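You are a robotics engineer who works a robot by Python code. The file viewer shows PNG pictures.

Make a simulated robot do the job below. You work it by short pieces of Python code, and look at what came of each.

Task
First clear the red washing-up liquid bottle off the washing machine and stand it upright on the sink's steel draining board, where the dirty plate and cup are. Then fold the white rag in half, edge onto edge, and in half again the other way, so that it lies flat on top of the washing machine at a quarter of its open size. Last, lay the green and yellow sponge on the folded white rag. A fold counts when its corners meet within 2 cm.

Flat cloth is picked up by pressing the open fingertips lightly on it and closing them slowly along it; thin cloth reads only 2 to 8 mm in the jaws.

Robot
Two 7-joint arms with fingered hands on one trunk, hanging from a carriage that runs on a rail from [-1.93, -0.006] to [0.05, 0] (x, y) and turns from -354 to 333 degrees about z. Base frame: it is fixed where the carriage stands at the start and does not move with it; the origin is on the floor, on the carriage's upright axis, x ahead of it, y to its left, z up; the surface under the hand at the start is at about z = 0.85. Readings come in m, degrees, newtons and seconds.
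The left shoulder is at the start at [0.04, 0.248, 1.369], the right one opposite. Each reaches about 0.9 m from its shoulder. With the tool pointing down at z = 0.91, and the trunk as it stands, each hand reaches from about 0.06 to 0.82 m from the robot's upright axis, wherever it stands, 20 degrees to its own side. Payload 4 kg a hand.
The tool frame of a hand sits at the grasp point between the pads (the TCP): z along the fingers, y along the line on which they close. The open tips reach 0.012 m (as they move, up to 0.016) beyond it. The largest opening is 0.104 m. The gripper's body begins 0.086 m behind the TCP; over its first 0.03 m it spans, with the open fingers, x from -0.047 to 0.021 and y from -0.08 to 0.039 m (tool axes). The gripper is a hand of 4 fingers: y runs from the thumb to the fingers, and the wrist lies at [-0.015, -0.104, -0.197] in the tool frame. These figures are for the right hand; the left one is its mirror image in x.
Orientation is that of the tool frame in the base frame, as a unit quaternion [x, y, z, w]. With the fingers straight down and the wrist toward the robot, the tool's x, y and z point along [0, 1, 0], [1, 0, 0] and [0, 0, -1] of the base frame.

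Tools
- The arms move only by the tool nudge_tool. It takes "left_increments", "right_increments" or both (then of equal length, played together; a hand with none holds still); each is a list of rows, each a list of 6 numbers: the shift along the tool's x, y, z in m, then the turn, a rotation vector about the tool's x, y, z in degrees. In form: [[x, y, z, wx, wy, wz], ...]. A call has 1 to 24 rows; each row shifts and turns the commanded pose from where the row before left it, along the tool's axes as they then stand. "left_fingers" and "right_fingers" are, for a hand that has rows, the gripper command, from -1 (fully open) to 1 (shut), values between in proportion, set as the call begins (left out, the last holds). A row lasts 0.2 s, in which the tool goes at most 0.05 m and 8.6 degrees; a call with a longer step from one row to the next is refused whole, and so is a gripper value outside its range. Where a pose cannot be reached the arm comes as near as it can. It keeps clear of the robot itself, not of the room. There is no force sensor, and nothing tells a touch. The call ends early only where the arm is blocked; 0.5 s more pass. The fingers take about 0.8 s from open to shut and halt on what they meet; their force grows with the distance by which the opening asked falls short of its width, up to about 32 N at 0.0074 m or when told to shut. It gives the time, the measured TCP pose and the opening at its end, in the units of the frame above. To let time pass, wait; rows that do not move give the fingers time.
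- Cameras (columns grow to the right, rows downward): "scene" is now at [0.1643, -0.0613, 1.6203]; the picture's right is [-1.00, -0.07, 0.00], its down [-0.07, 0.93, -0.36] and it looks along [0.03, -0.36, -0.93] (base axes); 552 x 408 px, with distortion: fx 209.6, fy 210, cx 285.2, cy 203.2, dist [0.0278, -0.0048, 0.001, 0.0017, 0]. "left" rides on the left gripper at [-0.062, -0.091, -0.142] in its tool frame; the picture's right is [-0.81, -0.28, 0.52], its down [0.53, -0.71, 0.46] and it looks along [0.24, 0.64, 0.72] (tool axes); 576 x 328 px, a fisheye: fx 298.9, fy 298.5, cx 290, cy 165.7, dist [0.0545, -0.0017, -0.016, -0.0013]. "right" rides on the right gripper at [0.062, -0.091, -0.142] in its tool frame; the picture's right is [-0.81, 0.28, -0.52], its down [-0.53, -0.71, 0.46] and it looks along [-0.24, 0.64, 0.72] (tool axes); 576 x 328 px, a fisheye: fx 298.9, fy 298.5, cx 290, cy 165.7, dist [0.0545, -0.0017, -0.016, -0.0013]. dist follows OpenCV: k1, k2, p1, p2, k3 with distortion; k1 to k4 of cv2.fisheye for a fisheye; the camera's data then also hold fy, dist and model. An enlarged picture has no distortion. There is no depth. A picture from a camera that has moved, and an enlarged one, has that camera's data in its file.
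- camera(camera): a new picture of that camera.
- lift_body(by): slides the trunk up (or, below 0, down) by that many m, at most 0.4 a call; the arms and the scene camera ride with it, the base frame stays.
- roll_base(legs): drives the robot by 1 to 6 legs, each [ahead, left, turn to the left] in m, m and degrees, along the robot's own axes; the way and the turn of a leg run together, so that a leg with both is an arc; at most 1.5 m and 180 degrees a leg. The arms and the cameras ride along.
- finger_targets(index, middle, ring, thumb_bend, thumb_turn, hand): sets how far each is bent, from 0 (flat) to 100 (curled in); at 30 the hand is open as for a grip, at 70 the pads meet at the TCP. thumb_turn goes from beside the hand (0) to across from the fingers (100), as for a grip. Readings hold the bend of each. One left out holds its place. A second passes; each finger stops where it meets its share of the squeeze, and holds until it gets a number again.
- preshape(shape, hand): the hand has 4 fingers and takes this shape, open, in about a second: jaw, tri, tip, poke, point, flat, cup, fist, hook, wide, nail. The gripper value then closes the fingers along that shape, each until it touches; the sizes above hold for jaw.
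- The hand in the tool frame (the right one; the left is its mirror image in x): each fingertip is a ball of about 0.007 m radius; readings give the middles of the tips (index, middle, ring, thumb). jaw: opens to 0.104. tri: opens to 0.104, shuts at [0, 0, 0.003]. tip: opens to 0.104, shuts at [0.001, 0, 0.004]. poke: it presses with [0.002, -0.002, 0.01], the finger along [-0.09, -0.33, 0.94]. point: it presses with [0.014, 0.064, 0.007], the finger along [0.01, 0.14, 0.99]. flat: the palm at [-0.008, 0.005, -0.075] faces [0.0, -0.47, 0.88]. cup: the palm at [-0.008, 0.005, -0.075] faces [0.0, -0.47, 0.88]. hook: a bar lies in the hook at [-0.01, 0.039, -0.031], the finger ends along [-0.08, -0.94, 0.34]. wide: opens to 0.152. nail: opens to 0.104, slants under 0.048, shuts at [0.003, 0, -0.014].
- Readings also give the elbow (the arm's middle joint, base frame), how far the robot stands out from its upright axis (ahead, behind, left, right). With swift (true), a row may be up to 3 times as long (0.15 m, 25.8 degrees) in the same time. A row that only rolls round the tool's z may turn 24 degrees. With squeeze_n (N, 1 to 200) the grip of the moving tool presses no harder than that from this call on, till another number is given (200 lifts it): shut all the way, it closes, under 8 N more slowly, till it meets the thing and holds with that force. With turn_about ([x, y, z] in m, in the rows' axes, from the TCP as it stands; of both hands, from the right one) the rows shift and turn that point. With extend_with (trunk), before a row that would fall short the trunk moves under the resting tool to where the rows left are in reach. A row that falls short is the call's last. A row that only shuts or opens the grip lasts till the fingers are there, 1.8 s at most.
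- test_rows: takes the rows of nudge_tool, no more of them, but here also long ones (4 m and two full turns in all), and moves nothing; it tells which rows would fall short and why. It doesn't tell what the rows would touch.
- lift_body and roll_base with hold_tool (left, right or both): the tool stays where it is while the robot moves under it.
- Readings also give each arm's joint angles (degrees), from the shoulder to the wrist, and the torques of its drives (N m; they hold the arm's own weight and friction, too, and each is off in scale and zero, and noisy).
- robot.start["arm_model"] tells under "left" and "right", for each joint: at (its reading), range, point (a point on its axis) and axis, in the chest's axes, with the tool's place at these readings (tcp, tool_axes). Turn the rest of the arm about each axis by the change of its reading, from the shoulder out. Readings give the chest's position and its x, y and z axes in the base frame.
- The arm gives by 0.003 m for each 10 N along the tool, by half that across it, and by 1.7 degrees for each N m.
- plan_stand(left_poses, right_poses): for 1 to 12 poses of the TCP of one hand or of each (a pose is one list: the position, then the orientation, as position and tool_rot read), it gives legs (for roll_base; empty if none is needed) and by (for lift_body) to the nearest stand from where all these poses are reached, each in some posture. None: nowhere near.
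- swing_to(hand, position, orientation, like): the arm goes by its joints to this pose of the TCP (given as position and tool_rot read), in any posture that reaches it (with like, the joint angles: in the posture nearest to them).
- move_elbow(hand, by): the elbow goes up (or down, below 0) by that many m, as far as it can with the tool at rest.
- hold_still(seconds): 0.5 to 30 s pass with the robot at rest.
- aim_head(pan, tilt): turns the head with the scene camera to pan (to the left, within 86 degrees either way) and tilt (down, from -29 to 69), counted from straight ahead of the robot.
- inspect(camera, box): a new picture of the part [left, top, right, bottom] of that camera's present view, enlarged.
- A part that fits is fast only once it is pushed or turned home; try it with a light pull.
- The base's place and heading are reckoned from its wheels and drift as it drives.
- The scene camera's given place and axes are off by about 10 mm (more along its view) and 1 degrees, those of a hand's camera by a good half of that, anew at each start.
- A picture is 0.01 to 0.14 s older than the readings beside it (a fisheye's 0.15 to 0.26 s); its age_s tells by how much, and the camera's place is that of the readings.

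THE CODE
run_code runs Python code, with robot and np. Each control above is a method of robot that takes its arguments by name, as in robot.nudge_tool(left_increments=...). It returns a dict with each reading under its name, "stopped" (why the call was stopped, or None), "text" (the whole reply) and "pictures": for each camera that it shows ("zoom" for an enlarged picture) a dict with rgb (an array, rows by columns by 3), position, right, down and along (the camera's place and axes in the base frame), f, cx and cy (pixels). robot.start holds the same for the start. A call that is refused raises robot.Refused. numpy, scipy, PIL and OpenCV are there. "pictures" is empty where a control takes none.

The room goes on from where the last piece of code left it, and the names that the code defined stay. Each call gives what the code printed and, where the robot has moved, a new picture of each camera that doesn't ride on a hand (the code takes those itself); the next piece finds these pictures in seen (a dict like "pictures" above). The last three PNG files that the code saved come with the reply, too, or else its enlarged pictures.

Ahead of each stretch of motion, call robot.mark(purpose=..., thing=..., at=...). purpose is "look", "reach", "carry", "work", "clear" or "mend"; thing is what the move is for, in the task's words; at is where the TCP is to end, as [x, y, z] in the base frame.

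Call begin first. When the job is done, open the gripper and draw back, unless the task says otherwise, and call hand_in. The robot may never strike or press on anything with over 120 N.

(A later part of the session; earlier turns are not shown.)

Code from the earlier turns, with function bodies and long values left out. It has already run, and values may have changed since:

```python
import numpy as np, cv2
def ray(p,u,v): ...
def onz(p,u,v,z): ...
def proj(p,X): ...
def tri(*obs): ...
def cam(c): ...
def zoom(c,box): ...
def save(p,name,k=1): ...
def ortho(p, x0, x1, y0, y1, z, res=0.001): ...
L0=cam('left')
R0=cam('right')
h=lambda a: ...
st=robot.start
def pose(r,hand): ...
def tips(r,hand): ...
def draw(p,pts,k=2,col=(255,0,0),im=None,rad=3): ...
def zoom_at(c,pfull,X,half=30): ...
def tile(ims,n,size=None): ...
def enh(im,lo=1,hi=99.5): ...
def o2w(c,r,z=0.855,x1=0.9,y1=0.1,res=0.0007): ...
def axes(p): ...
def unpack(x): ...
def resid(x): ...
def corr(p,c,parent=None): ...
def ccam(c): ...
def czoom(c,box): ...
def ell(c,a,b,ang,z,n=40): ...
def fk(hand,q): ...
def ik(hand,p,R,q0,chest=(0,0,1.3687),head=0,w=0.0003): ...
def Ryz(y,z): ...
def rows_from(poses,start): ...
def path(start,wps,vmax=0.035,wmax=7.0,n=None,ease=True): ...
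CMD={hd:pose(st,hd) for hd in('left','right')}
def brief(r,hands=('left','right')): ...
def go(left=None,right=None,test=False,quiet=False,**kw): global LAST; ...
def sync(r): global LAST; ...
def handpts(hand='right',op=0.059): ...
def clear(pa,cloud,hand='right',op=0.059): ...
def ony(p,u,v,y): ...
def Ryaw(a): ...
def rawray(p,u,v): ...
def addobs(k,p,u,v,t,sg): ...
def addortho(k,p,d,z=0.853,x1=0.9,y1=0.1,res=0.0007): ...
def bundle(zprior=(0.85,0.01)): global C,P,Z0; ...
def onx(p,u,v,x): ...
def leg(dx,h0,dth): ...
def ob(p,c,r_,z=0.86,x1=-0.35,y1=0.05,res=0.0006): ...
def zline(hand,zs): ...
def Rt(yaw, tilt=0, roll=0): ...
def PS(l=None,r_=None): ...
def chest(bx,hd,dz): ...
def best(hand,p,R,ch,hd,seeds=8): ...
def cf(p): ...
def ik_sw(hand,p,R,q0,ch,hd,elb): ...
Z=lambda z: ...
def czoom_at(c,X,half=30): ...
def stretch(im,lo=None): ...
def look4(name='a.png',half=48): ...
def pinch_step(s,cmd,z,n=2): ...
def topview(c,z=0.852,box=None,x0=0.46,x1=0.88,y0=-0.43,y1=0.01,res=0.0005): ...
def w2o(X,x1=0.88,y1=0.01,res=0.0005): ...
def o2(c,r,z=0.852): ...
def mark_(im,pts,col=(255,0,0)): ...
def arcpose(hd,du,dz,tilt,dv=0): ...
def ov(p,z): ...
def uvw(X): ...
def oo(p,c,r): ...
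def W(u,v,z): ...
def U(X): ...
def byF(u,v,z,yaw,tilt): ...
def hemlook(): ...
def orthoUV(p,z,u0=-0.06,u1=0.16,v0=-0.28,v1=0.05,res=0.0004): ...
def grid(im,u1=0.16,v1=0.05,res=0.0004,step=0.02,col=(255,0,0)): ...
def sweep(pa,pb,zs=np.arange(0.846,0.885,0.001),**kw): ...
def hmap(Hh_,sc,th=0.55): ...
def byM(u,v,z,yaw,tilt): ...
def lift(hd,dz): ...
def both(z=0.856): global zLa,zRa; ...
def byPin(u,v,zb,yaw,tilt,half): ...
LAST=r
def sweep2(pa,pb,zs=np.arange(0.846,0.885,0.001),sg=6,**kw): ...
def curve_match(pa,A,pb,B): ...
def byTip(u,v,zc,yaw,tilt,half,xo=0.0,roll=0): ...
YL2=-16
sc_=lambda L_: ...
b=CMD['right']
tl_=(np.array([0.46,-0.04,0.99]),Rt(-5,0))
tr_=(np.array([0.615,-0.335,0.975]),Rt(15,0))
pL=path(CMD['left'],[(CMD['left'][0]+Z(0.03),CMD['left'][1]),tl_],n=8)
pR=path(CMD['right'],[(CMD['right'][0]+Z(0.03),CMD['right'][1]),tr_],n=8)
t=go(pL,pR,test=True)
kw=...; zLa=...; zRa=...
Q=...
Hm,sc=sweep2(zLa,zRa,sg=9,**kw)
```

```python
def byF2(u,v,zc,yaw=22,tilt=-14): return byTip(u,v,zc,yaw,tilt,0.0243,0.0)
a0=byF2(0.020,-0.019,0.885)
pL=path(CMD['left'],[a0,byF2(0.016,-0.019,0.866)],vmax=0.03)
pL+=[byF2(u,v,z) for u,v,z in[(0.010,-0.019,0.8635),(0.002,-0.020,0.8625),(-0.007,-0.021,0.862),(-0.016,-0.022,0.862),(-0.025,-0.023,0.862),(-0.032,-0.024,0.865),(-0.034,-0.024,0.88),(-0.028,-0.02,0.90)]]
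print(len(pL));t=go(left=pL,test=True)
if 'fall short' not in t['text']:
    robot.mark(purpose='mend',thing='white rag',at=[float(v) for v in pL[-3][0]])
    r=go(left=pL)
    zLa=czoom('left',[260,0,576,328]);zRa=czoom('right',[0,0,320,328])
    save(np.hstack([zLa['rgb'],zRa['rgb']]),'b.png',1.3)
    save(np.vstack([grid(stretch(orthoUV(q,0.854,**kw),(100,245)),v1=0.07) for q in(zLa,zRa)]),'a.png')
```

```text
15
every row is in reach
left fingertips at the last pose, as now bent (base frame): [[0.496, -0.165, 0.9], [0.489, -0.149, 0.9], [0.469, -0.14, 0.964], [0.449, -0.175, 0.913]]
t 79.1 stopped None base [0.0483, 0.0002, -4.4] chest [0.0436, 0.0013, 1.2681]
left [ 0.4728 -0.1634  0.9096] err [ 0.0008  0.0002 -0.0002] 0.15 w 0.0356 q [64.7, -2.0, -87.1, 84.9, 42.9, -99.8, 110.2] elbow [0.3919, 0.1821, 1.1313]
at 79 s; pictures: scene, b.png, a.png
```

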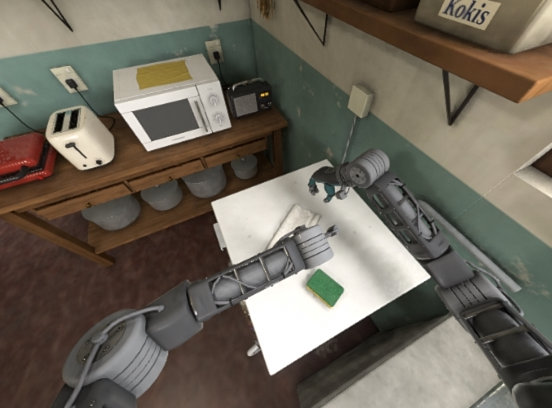

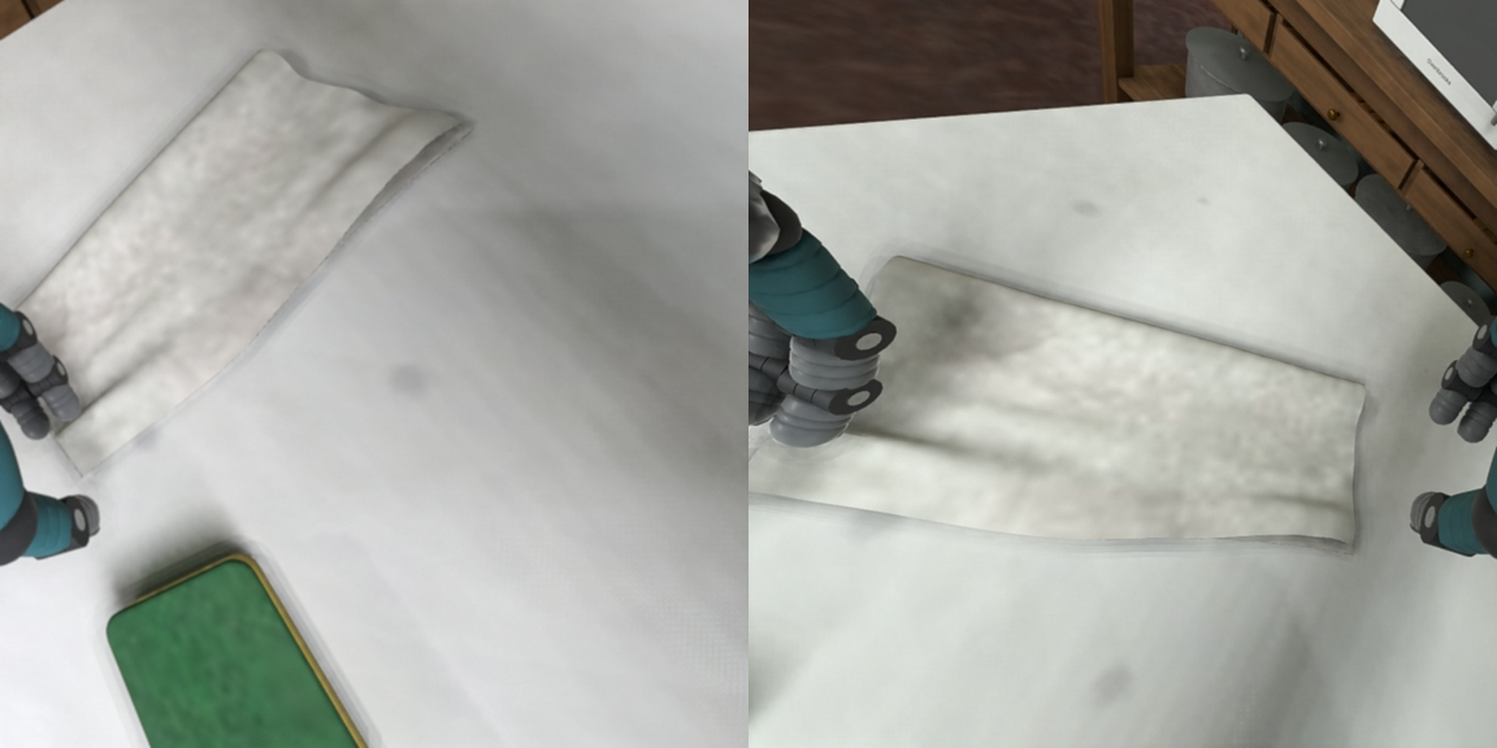

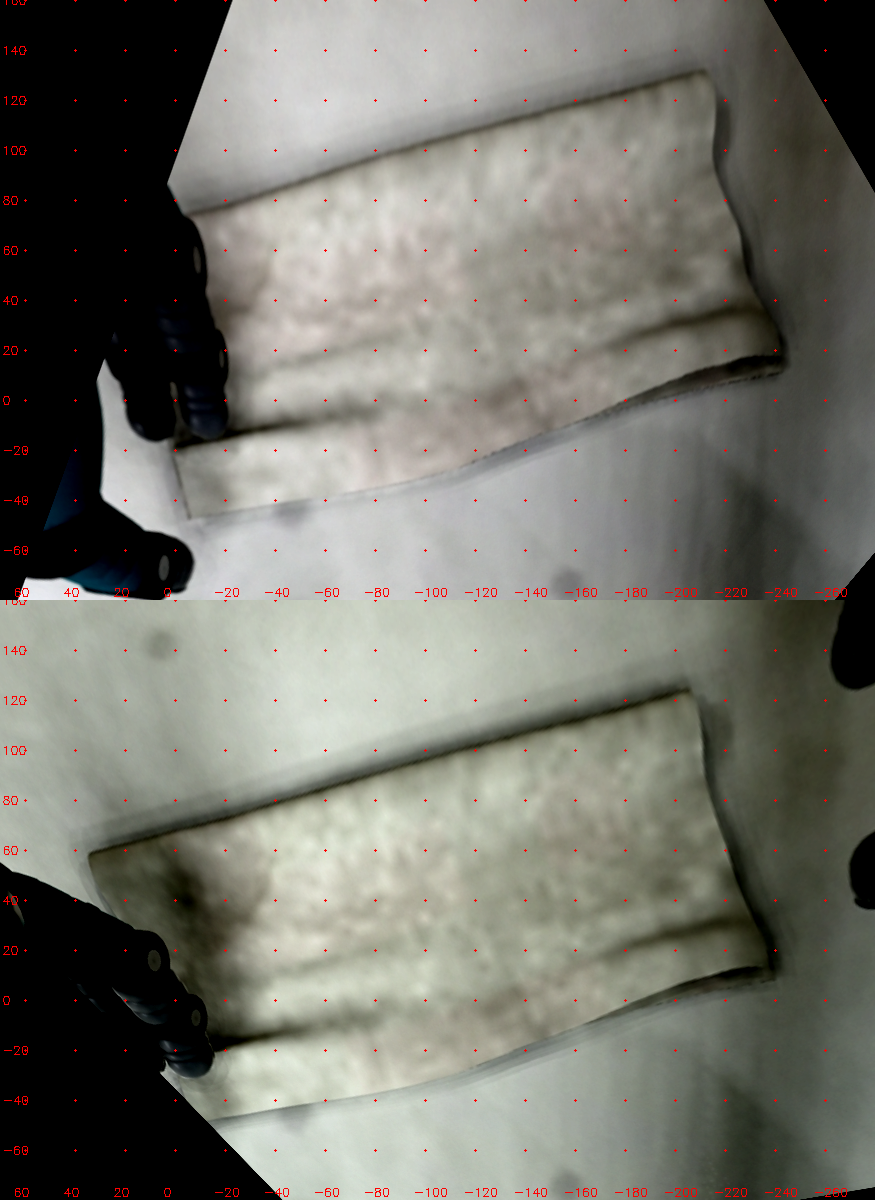

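```python
nLw=W(-0.050,-0.005,0);O=nLw;a_=np.radians(34.2);E1=np.array([np.cos(a_),np.sin(a_),0]);E2=np.array([-E1[1],E1[0],0])
kw=dict(u0=-0.05,u1=0.16,v0=-0.28,v1=0.07)
save(np.vstack([grid(stretch(orthoUV(q,0.854,**kw),(100,245)),v1=0.07) for q in(zLa,zRa)]),'a.png')
Y2=34.2-90
def camdict(hand,p,R):
    s=-1 if hand=='left' else 1;b=L0 if hand=='left' else R0;p0,R0_=pose(st,hand)
    d=dict(b);d['position']=p+R.apply([s*0.062,-0.091,-0.142])
    for k in('right','down','along'): d[k]=(R*R0_.inv()).apply(b[k])
    return d
for tp,yw in[((0.66,0.06,0.97),-65),((0.62,0.05,0.96),-75),((0.60,0.06,0.95),-85)]:
    d=camdict('left',np.array(tp),Rt(yw));print(tp,yw,proj(d,[W(0,0,.854),W(.115,0,.854),W(0,-.12,.854),W(.115,-.12,.854),W(0,-.24,.854),W(.115,-.24,.854)]).round(0).tolist())
hov=(W(0.047,-0.209,0.888),Rt(Y2))
pR=path(CMD['right'],[(W(0.04,-0.215,0.93),Rt(-35)),hov],n=14)
fut=[(W(0.047,-0.209,0.863),Rt(Y2)),(W(0.047,-0.195,0.863),Rt(Y2)),(W(0.047,-0.17,0.905),Rt(Y2,4)),(W(0.047,-0.12,0.925),Rt(Y2,10)),(W(0.047,-0.045,0.878),Rt(Y2,20)),(W(0.047,-0.02,0.875),Rt(Y2,-12))]
q=np.array(LAST['right_joint angles'])
for i,(p_,R_) in enumerate(pR+fut):
    q,e,er,pts=ik('right',p_,R_,q,LAST['chest position'],-4.4)
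    if i>=len(pR)-1: print(q.round(0),round(e,4),pts[3],pts[5])
tl_=(np.array([0.62,0.07,0.97]),Rt(-72))
pL=path(CMD['left'],[(np.array([0.50,-0.07,0.96]),Rt(-10,-5)),tl_],n=14)
print(np.abs(np.array(rows_from(pL,CMD['left']))).max(0),np.abs(np.array(rows_from(pR,CMD['right']))).max(0))
t=go(pL+pL[-1:]*len(fut),pR+fut,test=True)
```

```text
(0.66, 0.06, 0.97) -65 [[507.0, 48.0], [441.0, 110.0], [434.0, 14.0], [373.0, 63.0], [380.0, -6.0], [327.0, 35.0]]
(0.62, 0.05, 0.96) -75 [[441.0, 50.0], [380.0, 120.0], [368.0, 28.0], [314.0, 84.0], [318.0, 16.0], [271.0, 62.0]]
(0.6, 0.06, 0.95) -85 [[386.0, 47.0], [335.0, 120.0], [317.0, 39.0], [271.0, 98.0], [269.0, 35.0], [229.0, 84.0]]
[ 27.  13. -23.  90. -14. -97.  67.] 0.0 [ 0.2277 -0.3219  0.9955] [ 0.5524 -0.2169  1.0852]
[ 25.  13. -24.  87. -14. -94.  69.] 0.0 [ 0.222  -0.3202  0.9917] [ 0.5524 -0.2169  1.0602]
[ 24.  12. -25.  89. -15. -95.  69.] 0.0 [ 0.2175 -0.3166  0.9883] [ 0.5446 -0.2053  1.0602]
[  24.   12.  -28.   97.  -19. -102.   70.] 0.0 [ 0.2171 -0.3131  0.9872] [ 0.5229 -0.1734  1.0944]
[  23.   10.  -35.  103.  -27. -108.   72.] 0.0 [ 0.2085 -0.3008  0.9803] [ 0.484  -0.1163  1.1011]
[  18.    7.  -48.   99.  -41. -109.   84.] 0.0 [ 0.1811 -0.2771  0.965 ] [ 0.4259 -0.0307  1.0276]
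[  16.    1.  -30.  103.  -17. -111.   74.] 0.0 [ 0.1797 -0.2512  0.9632] [ 0.4705 -0.0963  1.0896]
[0.0244 0.008  0.0164 2.0636 1.2447 7.791 ] [0.004  0.0014 0.0127 0.     0.     5.8033]
every row is in reach
left fingertips at the last pose, as now bent (base frame): [[0.619, 0.043, 0.965], [0.636, 0.048, 0.966], [0.642, 0.083, 1.024], [0.612, 0.092, 0.966]]
right fingertips at the last pose, as now bent (base frame): [[0.535, -0.151, 0.865], [0.522, -0.162, 0.865], [0.498, -0.156, 0.929], [0.502, -0.119, 0.876]]
at 79 s; pictures: scene, a.png
```

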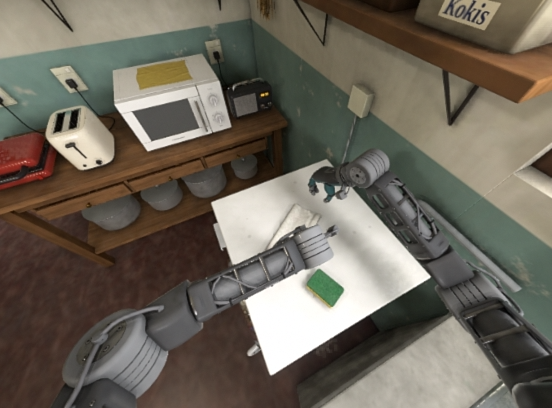

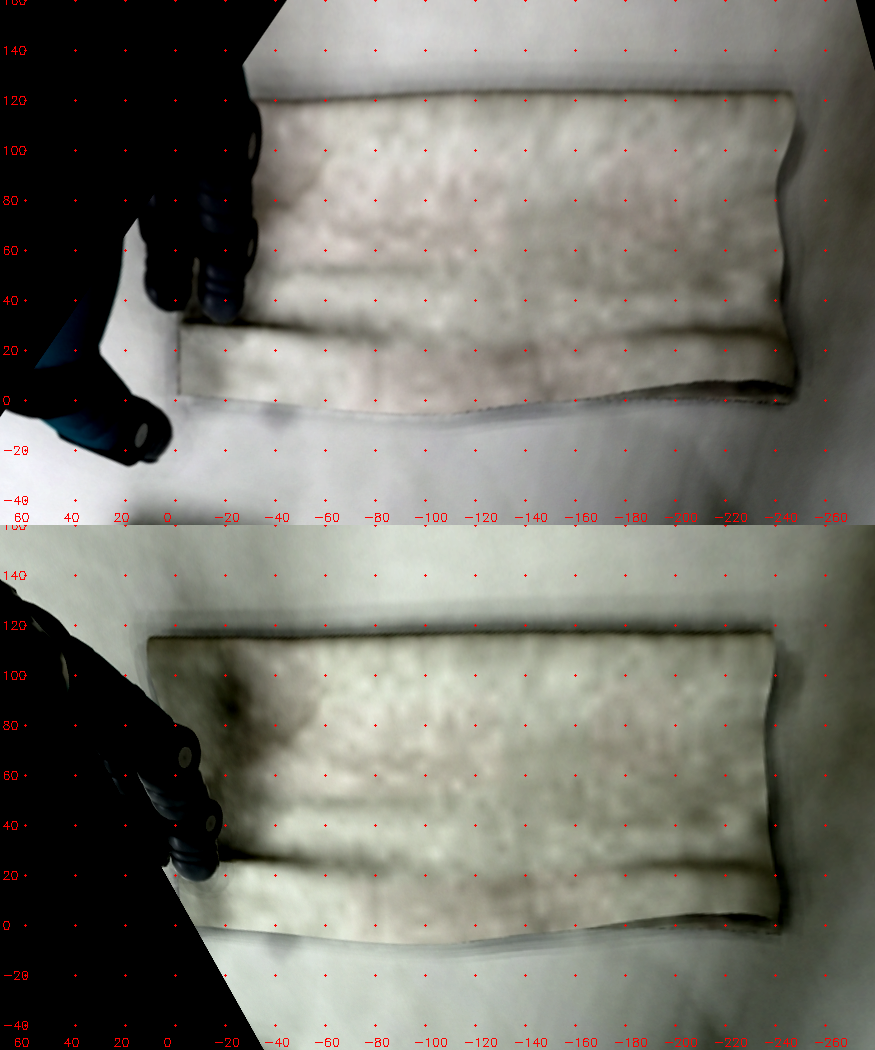

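```python
tl_=(np.array([0.615,0.07,0.96]),Rt(-80))
pL=path(CMD['left'],[(np.array([0.50,-0.07,0.96]),Rt(-12,-5)),tl_],n=15)
hov=(W(0.048,-0.209,0.888),Rt(Y2))
pR=path(CMD['right'],[(W(0.04,-0.215,0.93),Rt(-35)),hov],n=12);pR=[CMD['right']]*3+pR
print(np.abs(np.array(rows_from(pL,CMD['left']))).max(0),np.abs(np.array(rows_from(pR,CMD['right']))).max(0))
t=go(pL,pR,test=True)
def views(z=0.854):
    global zLa,zRa,zSa
    def zb_(c):
        par=ccam(c);uv=proj(par,[W(u,v,z) for u in(-0.03,0.14) for v in(0.04,-0.27)]);H_,W_=par['rgb'].shape[:2]
        return czoom(c,[int(max(0,uv[:,0].min())),int(max(0,uv[:,1].min())),int(min(W_,uv[:,0].max())),int(min(H_,uv[:,1].max()))])
    zLa,zRa,zSa=zb_('left'),zb_('right'),zb_('scene')
    save(np.hstack([zLa['rgb'],zRa['rgb']]),'b.png',1.3)
    save(np.vstack([grid(stretch(orthoUV(q,z,**kw),(80,245)),v1=0.07) for q in(zLa,zRa)]),'a.png');save(grid(stretch(orthoUV(zSa,z,**kw),(80,255)),v1=0.07),'c.png')
    print('right tips',[U(t) for t in tips(LAST,'right')[[0,1,3]]],'cams',U(zLa['position']),U(zRa['position']))
if 'fall short' not in t['text']:
    robot.mark(purpose='reach',thing='white rag',at=[float(v) for v in W(0.048,-0.209,0.864)])
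    r=go(pL,pR,right_fingers=0.34,squeeze_n=7);views()
```

```text
[0.0211 0.0073 0.0164 1.9452 1.2511 7.8019] [0.0047 0.0015 0.0146 0.     0.     6.9412]
every row is in reach
left fingertips at the last pose, as now bent (base frame): [[0.61, 0.043, 0.956], [0.628, 0.046, 0.956], [0.638, 0.08, 1.015], [0.611, 0.093, 0.956]]
right fingertips at the last pose, as now bent (base frame): [[0.643, -0.308, 0.883], [0.63, -0.318, 0.883], [0.598, -0.302, 0.942], [0.609, -0.274, 0.884]]
t 82.6 stopped None base [0.0483, 0.0003, -4.5] chest [0.043, 0.0003, 1.2695]
left [0.6139 0.0682 0.9592] err [-0.0011 -0.0018 -0.0008] 0.55 w 0.0356 q [74.9, 43.3, -86.4, 89.2, 101.3, -51.4, -38.2] elbow [0.3675, 0.4265, 1.2027]
right [ 0.6234 -0.295   0.8854] err [-0.001  -0.0008 -0.0026] 0.17 w 0.0348 q [26.3, 12.2, -23.1, 89.6, -14.2, -96.7, 67.0] elbow [0.227, -0.3188, 0.9979]
right tips [array([ 0.0558, -0.2329,  0.8814]), array([ 0.0388, -0.2347,  0.8813]), array([ 0.0471, -0.1835,  0.8816])] cams [0.2242 0.2026 1.0961] [ 0.111  -0.1237  1.0214]
at 83 s; pictures: scene, b.png, a.png, c.png
```

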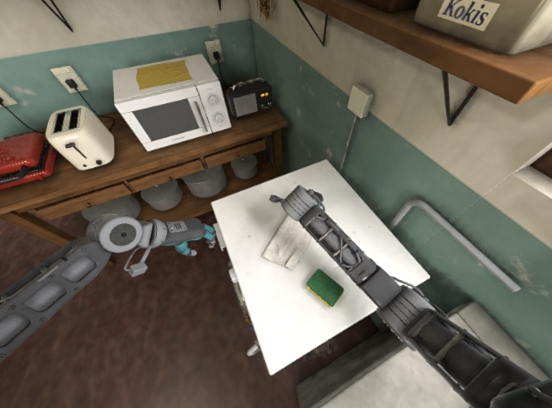

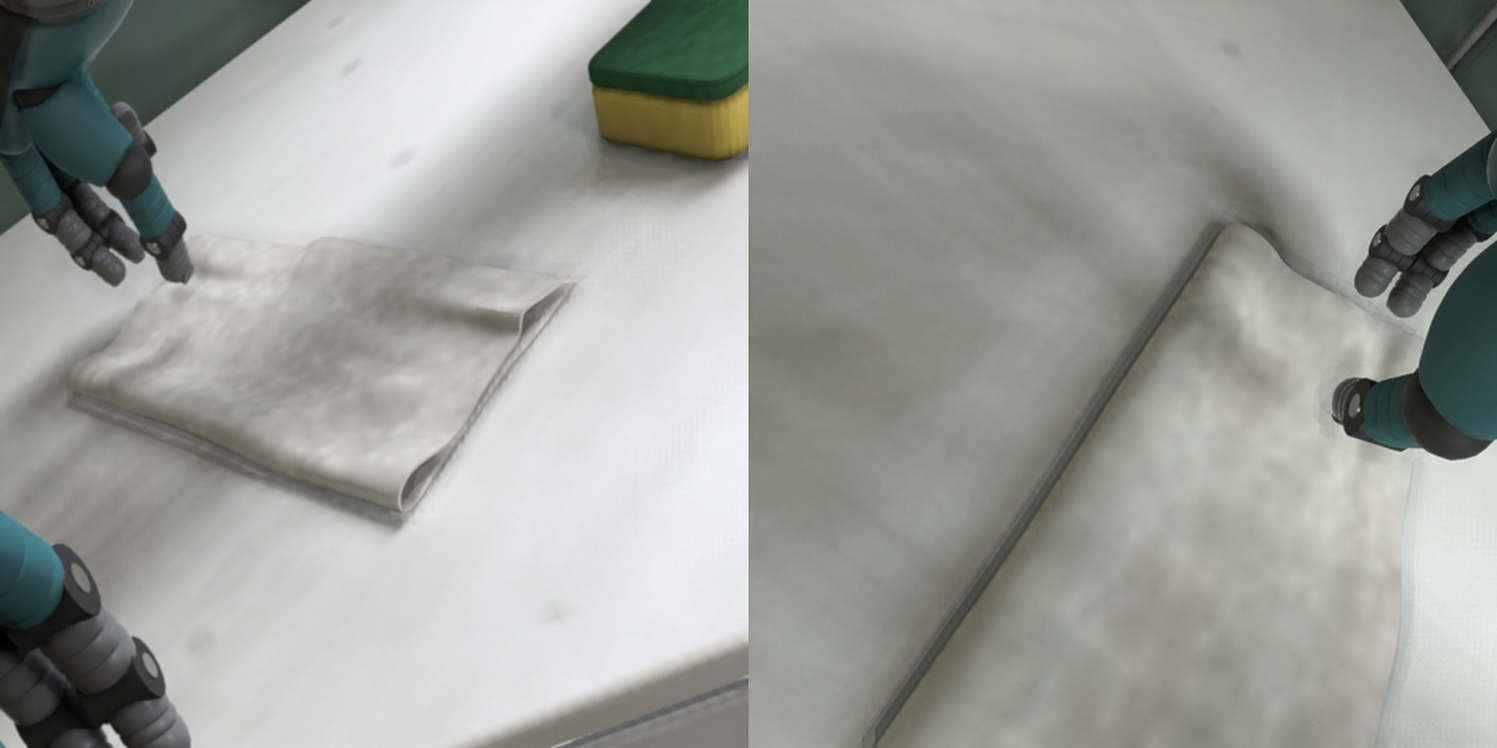

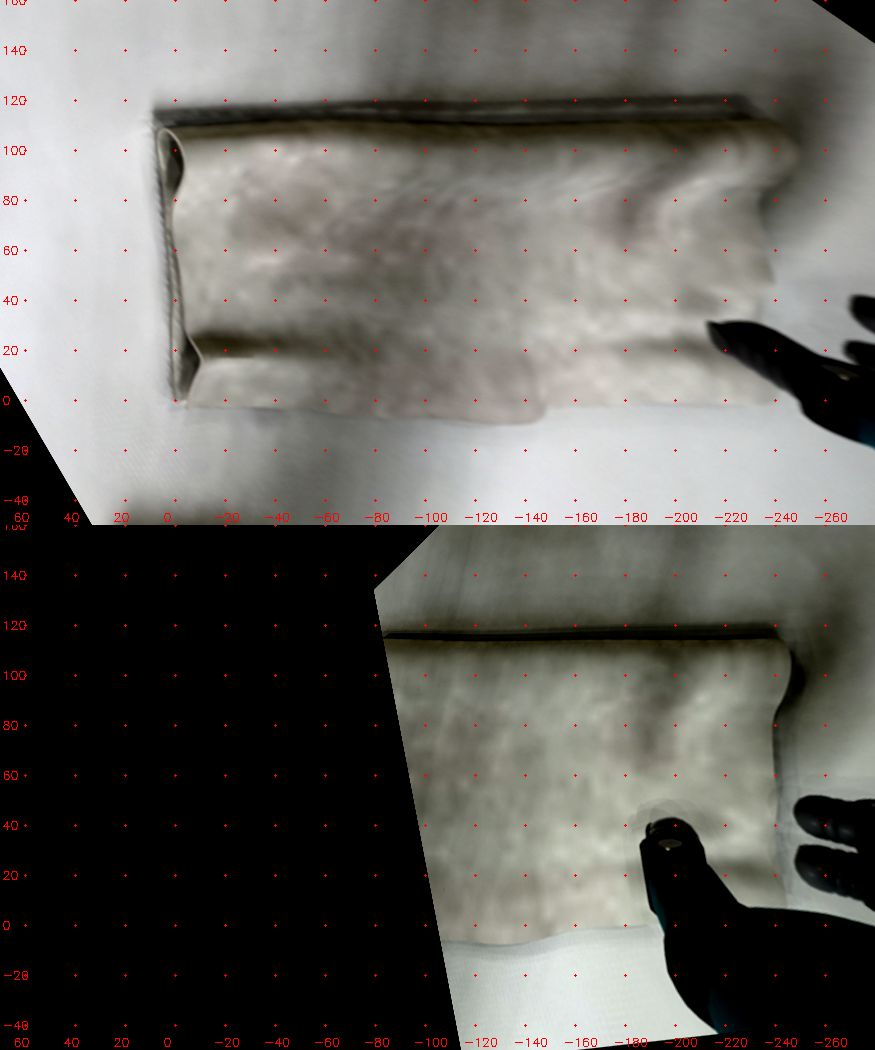

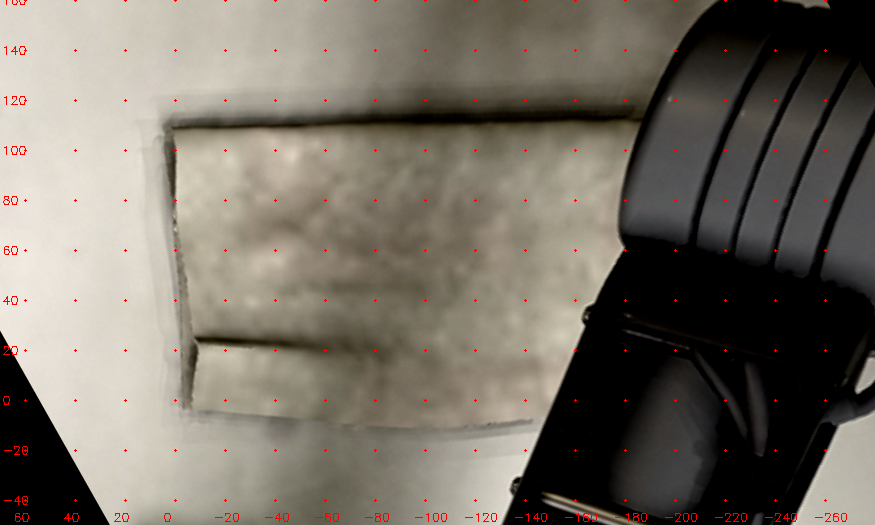

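```python
UP=0.049
R2_=Rt(Y2,1.3)
r=go(right=[(W(UP,-0.208,z),R2_) for z in(0.878,0.869,0.864,0.862)]);print(r['right_fingertips'],r['right_joint torques'])
def look2(name='a.png',X=None,hl=40,hr=70):
    X=np.array(LAST['right_position'])-[0,0,0.005] if X is None else X
    save(np.hstack([cv2.resize(stretch(czoom_at(c,X,hh)['rgb'],(20,235)),(720,720),interpolation=cv2.INTER_CUBIC) for c,hh in(('left',hl),('right',hr))]),name)
look2('a.png')
robot.mark(purpose='work',thing='white rag',at=[float(v) for v in W(UP,-0.195,0.862)])
r=go(right=[(W(UP,v,0.862),R2_) for v in(-0.204,-0.200,-0.197,-0.195,-0.195)],right_fingers=1.0,squeeze_n=7);print(r['right_fingertips'],r['right_joint torques'])
look2('b.png')
```

```text
t 83.5 stopped None base [0.0483, 0.0002, -4.5] chest [0.0431, 0.0002, 1.2696]
right [ 0.6241 -0.2932  0.863 ] err [-0.0005 -0.0004  0.001 ] 0.39 w 0.0354 q [24.9, 11.9, -24.2, 87.5, -16.0, -93.3, 69.2] elbow [0.2182, -0.3153, 0.9928]
[[0.0091, 0.0238, 0.004], [-0.0076, 0.0243, 0.0031], [-0.0247, -0.0076, -0.0547], [0.0003, -0.0256, 0.0038]] [12.07, 1.03, 3.15, 5.12, -0.35, 0.3, -0.03]
t 85.1 stopped None base [0.0483, 0.0002, -4.5] chest [0.0433, 0.0001, 1.2696]
right [ 0.6173 -0.2828  0.8634] err [-0.     -0.0007  0.0014] 0.34 w 0.0112 q [23.9, 11.4, -24.8, 89.1, -16.9, -94.3, 69.9] elbow [0.214, -0.314, 0.9873]
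[[0.0093, 0.0061, 0.0049], [-0.0082, 0.0084, 0.0039], [-0.0247, -0.0076, -0.0547], [-0.0001, -0.0191, 0.0019]] [11.6, -0.11, 2.16, 4.87, 0.07, -0.12, -0.19]
at 86 s; pictures: scene, a.png, b.png
```

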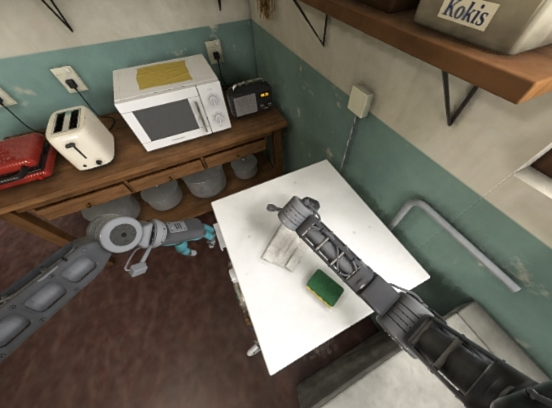

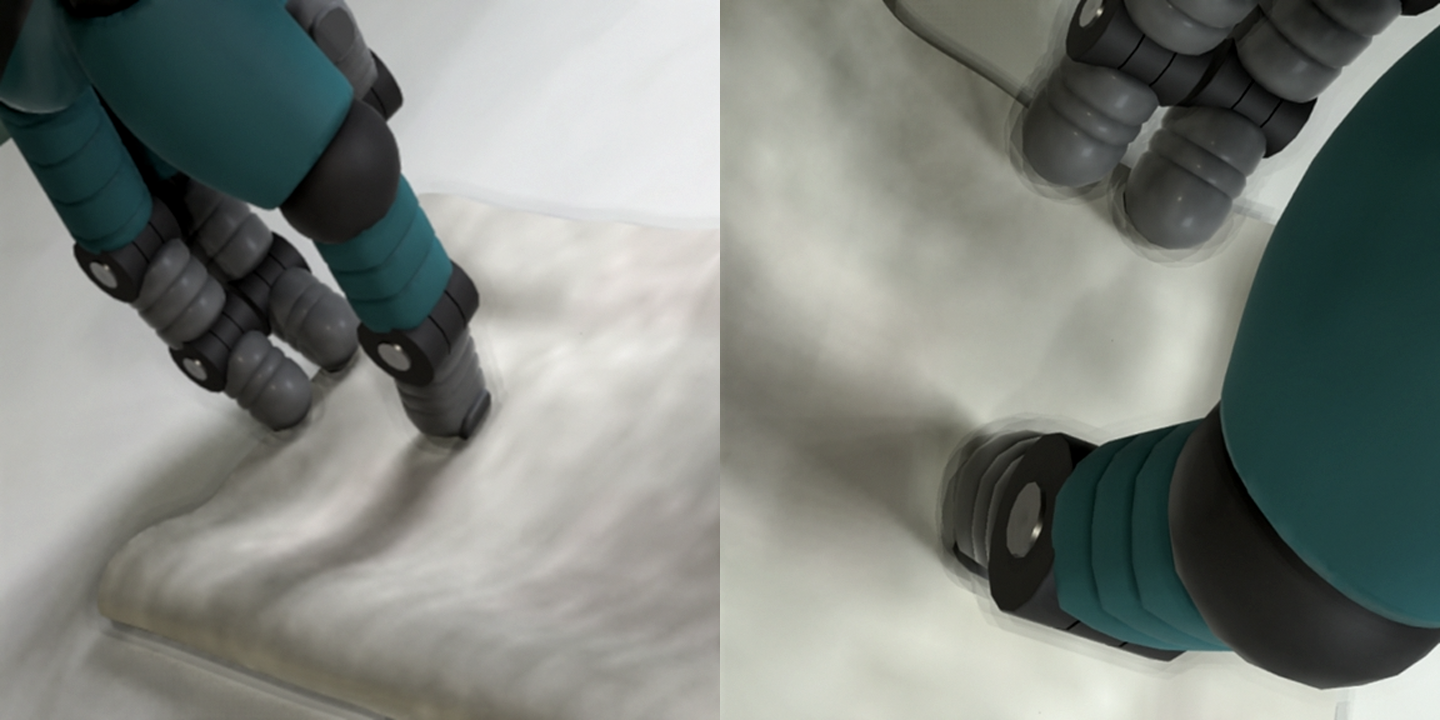

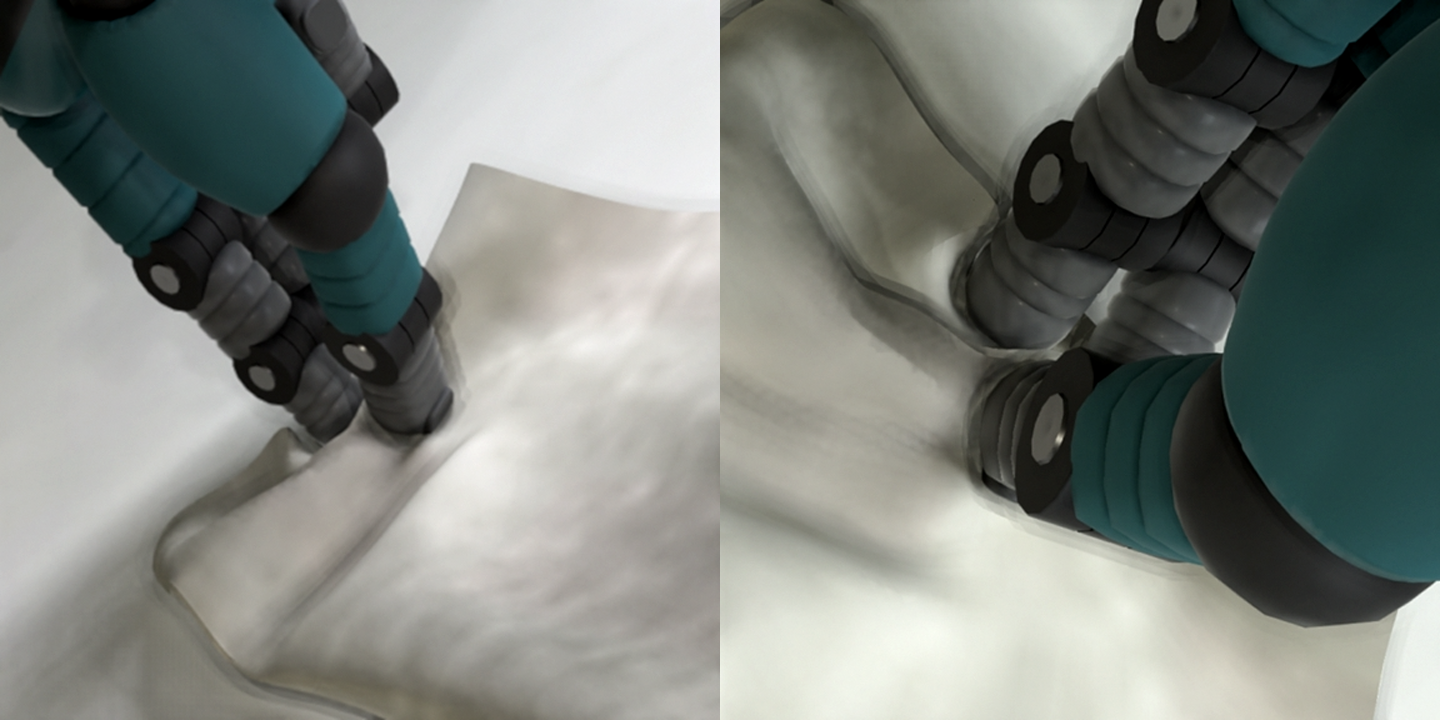

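```python
r=go(right=[(W(UP,-0.195,0.863),R2_)]*2,right_fingers=1.0,squeeze_n=12);print(r['right_fingertips'],r['right_joint torques'])
look2('a.png')
```

```text
t 87.3 stopped None base [0.0483, 0.0002, -4.4] chest [0.0431, 0.0003, 1.2696]
right [ 0.6177 -0.2808  0.8635] err [0.0004 0.0013 0.0005] 0.31 w 0.0 q [23.9, 11.3, -24.8, 89.2, -16.8, -94.6, 69.8] elbow [0.2154, -0.3139, 0.9892]
[[0.0094, -0.0022, 0.0034], [-0.0124, -0.002, 0.0028], [-0.0251, -0.0044, -0.0647], [0.0007, -0.0121, 0.0033]] [12.36, 0.22, 2.74, 5.4, -0.41, 0.02, -0.19]
at 87 s; pictures: scene, a.png
```

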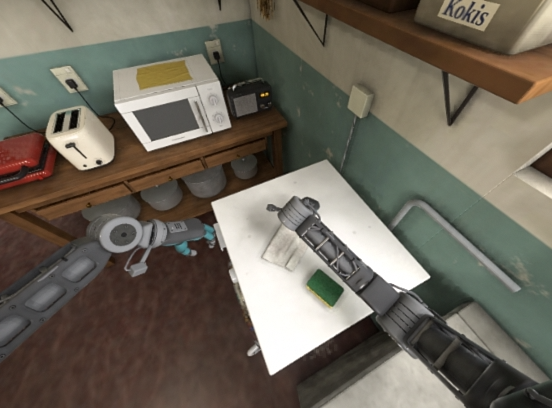

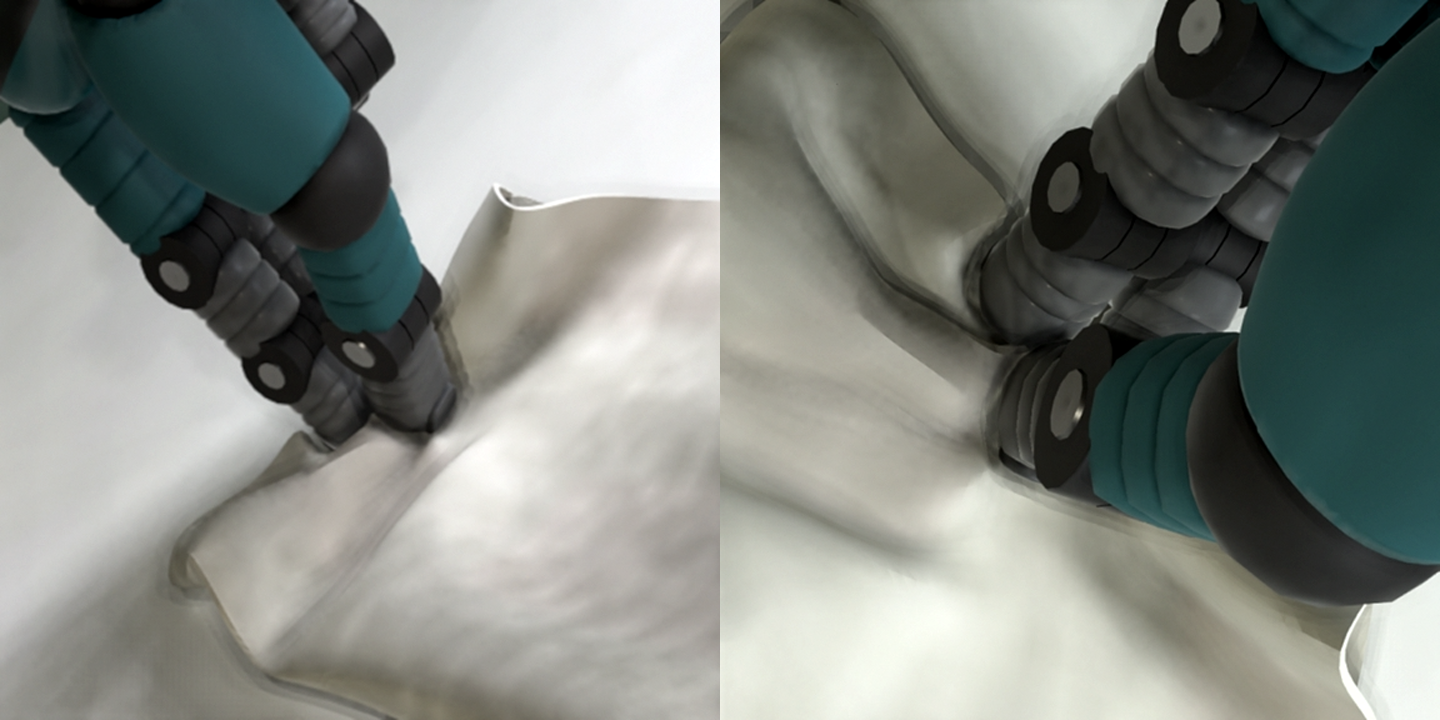

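```python
def arc2(vp,zp,tilt,u=None):
    R=Rt(Y2,tilt);return (W(UP if u is None else u,vp,zp)-R.apply([0,-0.007,0.003]),R)
robot.mark(purpose='work',thing='white rag',at=[float(v) for v in W(UP,-0.05,0.875)])
r=go(right=[arc2(*s) for s in[(-0.187,0.867,1.3),(-0.183,0.878,1.3),(-0.175,0.891,2),(-0.164,0.903,3)]]);print(r['right_fingertips'])
views();look2('c.png',hl=50,hr=110)
```

```text
t 88.6 stopped None base [0.0483, 0.0002, -4.4] chest [0.0434, 0.0002, 1.2696]
right [ 0.6025 -0.2621  0.9061] err [-0.0012 -0.     -0.0003] 0.4 w 0.0 q [24.7, 11.2, -27.0, 96.2, -18.3, -102.0, 69.2] elbow [0.219, -0.3126, 0.9888]
[[0.0094, -0.0022, 0.0034], [-0.0074, -0.0019, 0.003], [-0.0251, -0.0044, -0.0647], [0.0014, -0.0105, 0.0017]]
right tips [array([ 0.0574, -0.1681,  0.9027]), array([ 0.0406, -0.1684,  0.903 ]), array([ 0.0494, -0.1598,  0.9039])] cams [0.224  0.2026 1.0964] [ 0.1132 -0.0775  1.0363]
at 89 s; pictures: scene, b.png, a.png, c.png
```

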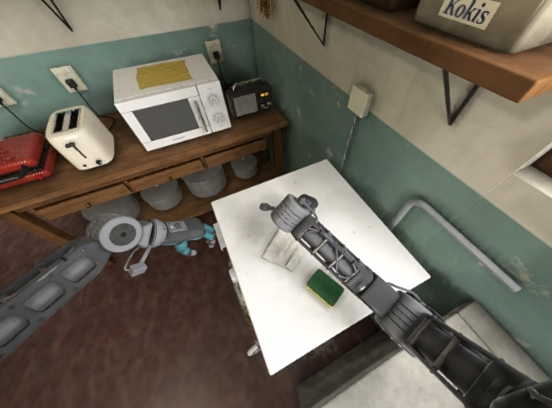

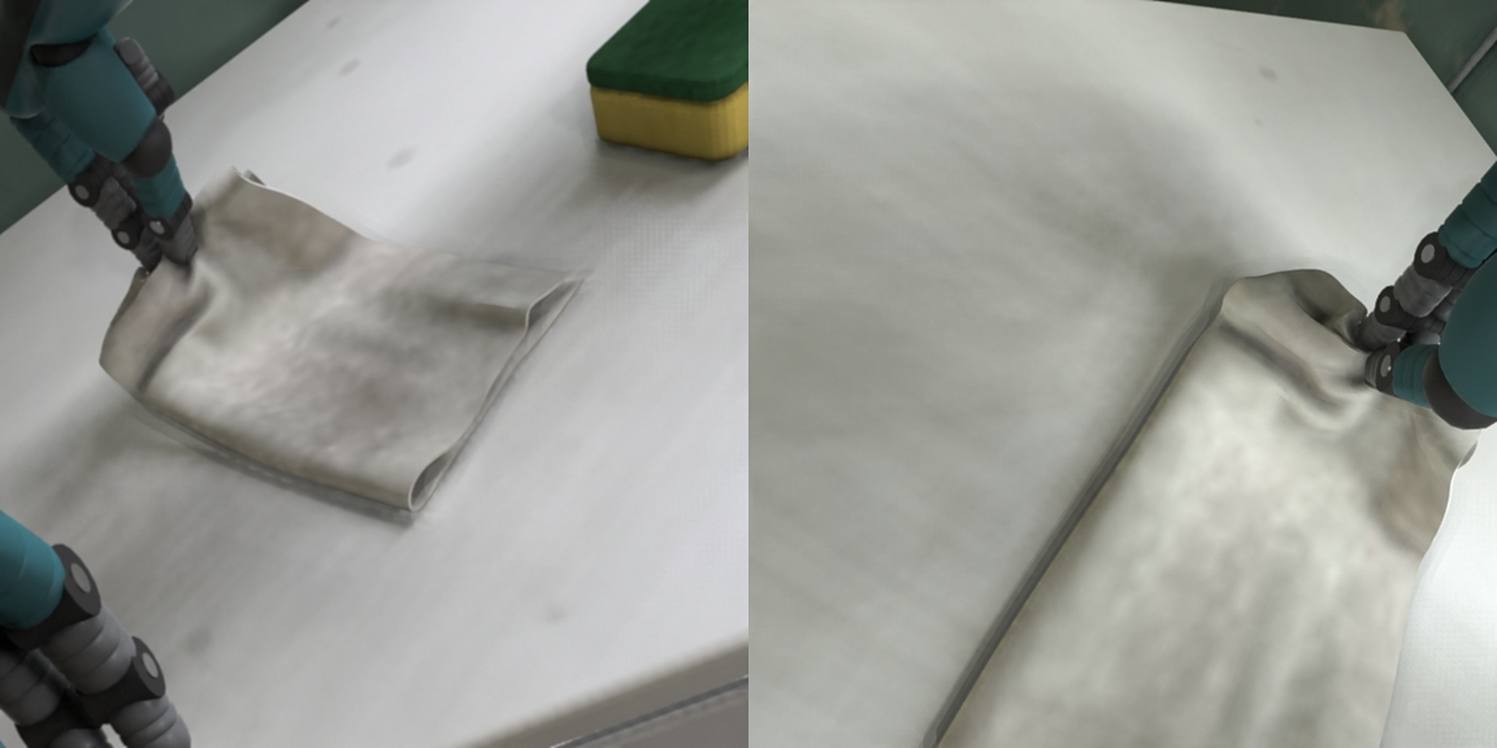

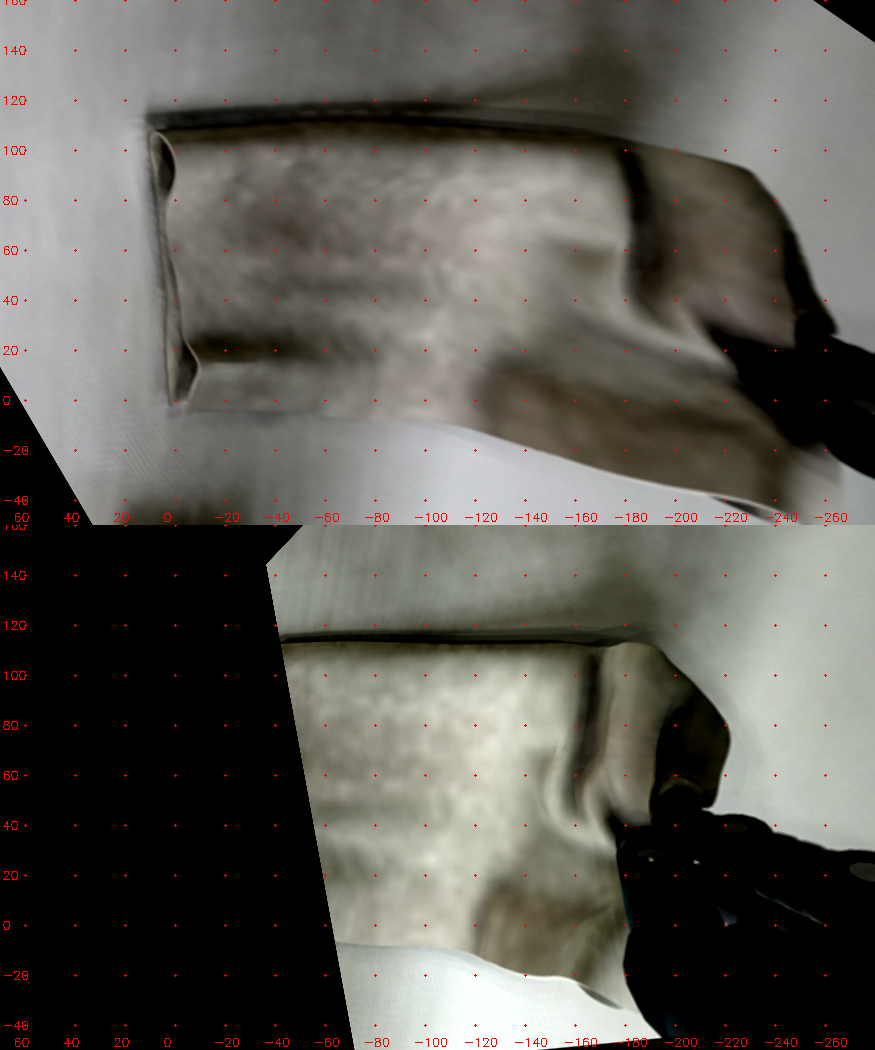

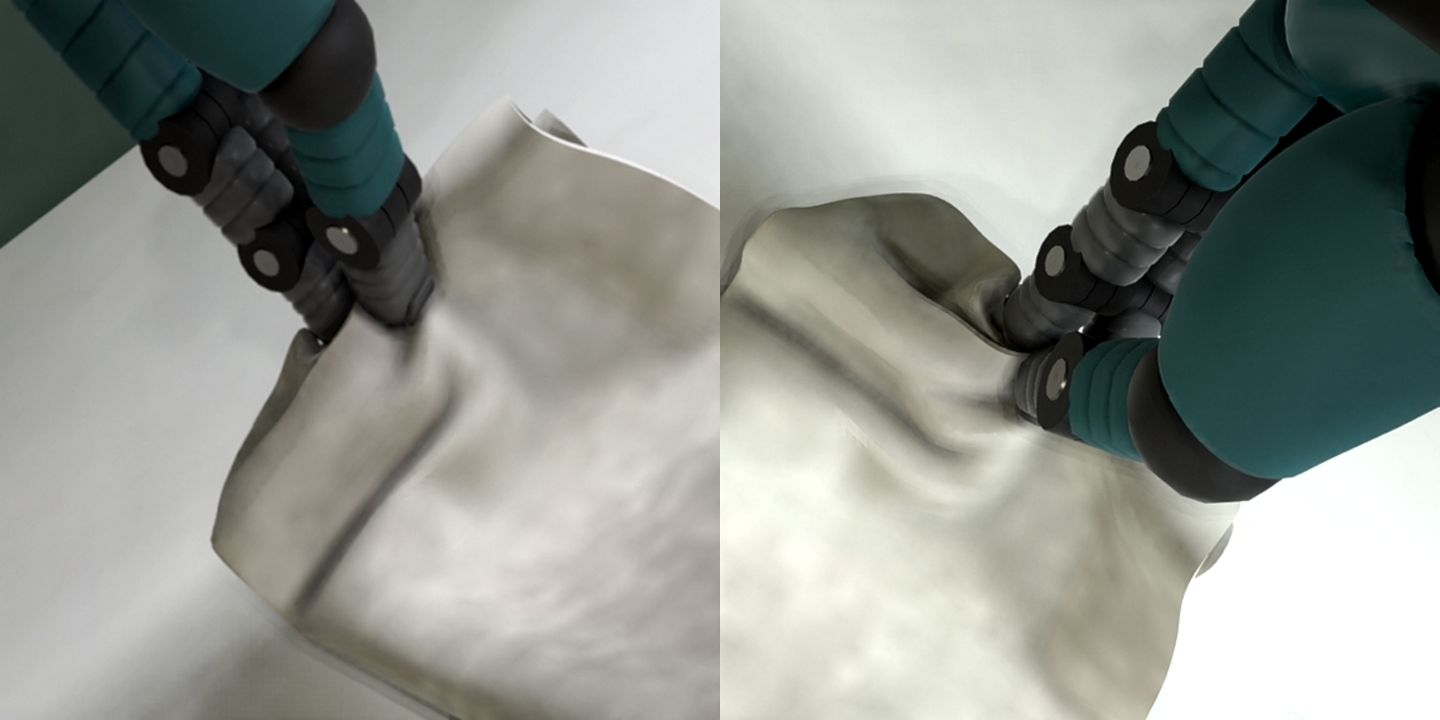

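```python
r=go(right=[arc2(*s) for s in[(-0.153,0.913,5),(-0.140,0.921,7),(-0.126,0.925,9),(-0.112,0.924,11),(-0.100,0.920,12)]]);print(r['right_fingertips'])
views();look2('c.png',X=W(0.055,-0.10,0.885),hl=65,hr=130)
```

```text
t 90.1 stopped None base [0.0483, 0.0002, -4.4] chest [0.0433, 0.0002, 1.2696]
right [ 0.5642 -0.209   0.9231] err [-0.0032 -0.0004 -0.0013] 0.29 w 0.0 q [21.6, 9.3, -37.3, 103.3, -30.7, -108.3, 73.9] elbow [0.2, -0.2953, 0.9768]
[[0.0094, -0.0022, 0.0034], [-0.0074, -0.0019, 0.003], [-0.0251, -0.0044, -0.0647], [0.0007, -0.0122, 0.0019]]
right tips [array([ 0.0555, -0.1033,  0.9193]), array([ 0.0387, -0.1035,  0.9197]), array([ 0.0468, -0.0932,  0.9187])] cams [0.2239 0.2025 1.0962] [0.1117 0.0074 1.0376]
at 90 s; pictures: scene, b.png, a.png, c.png
```

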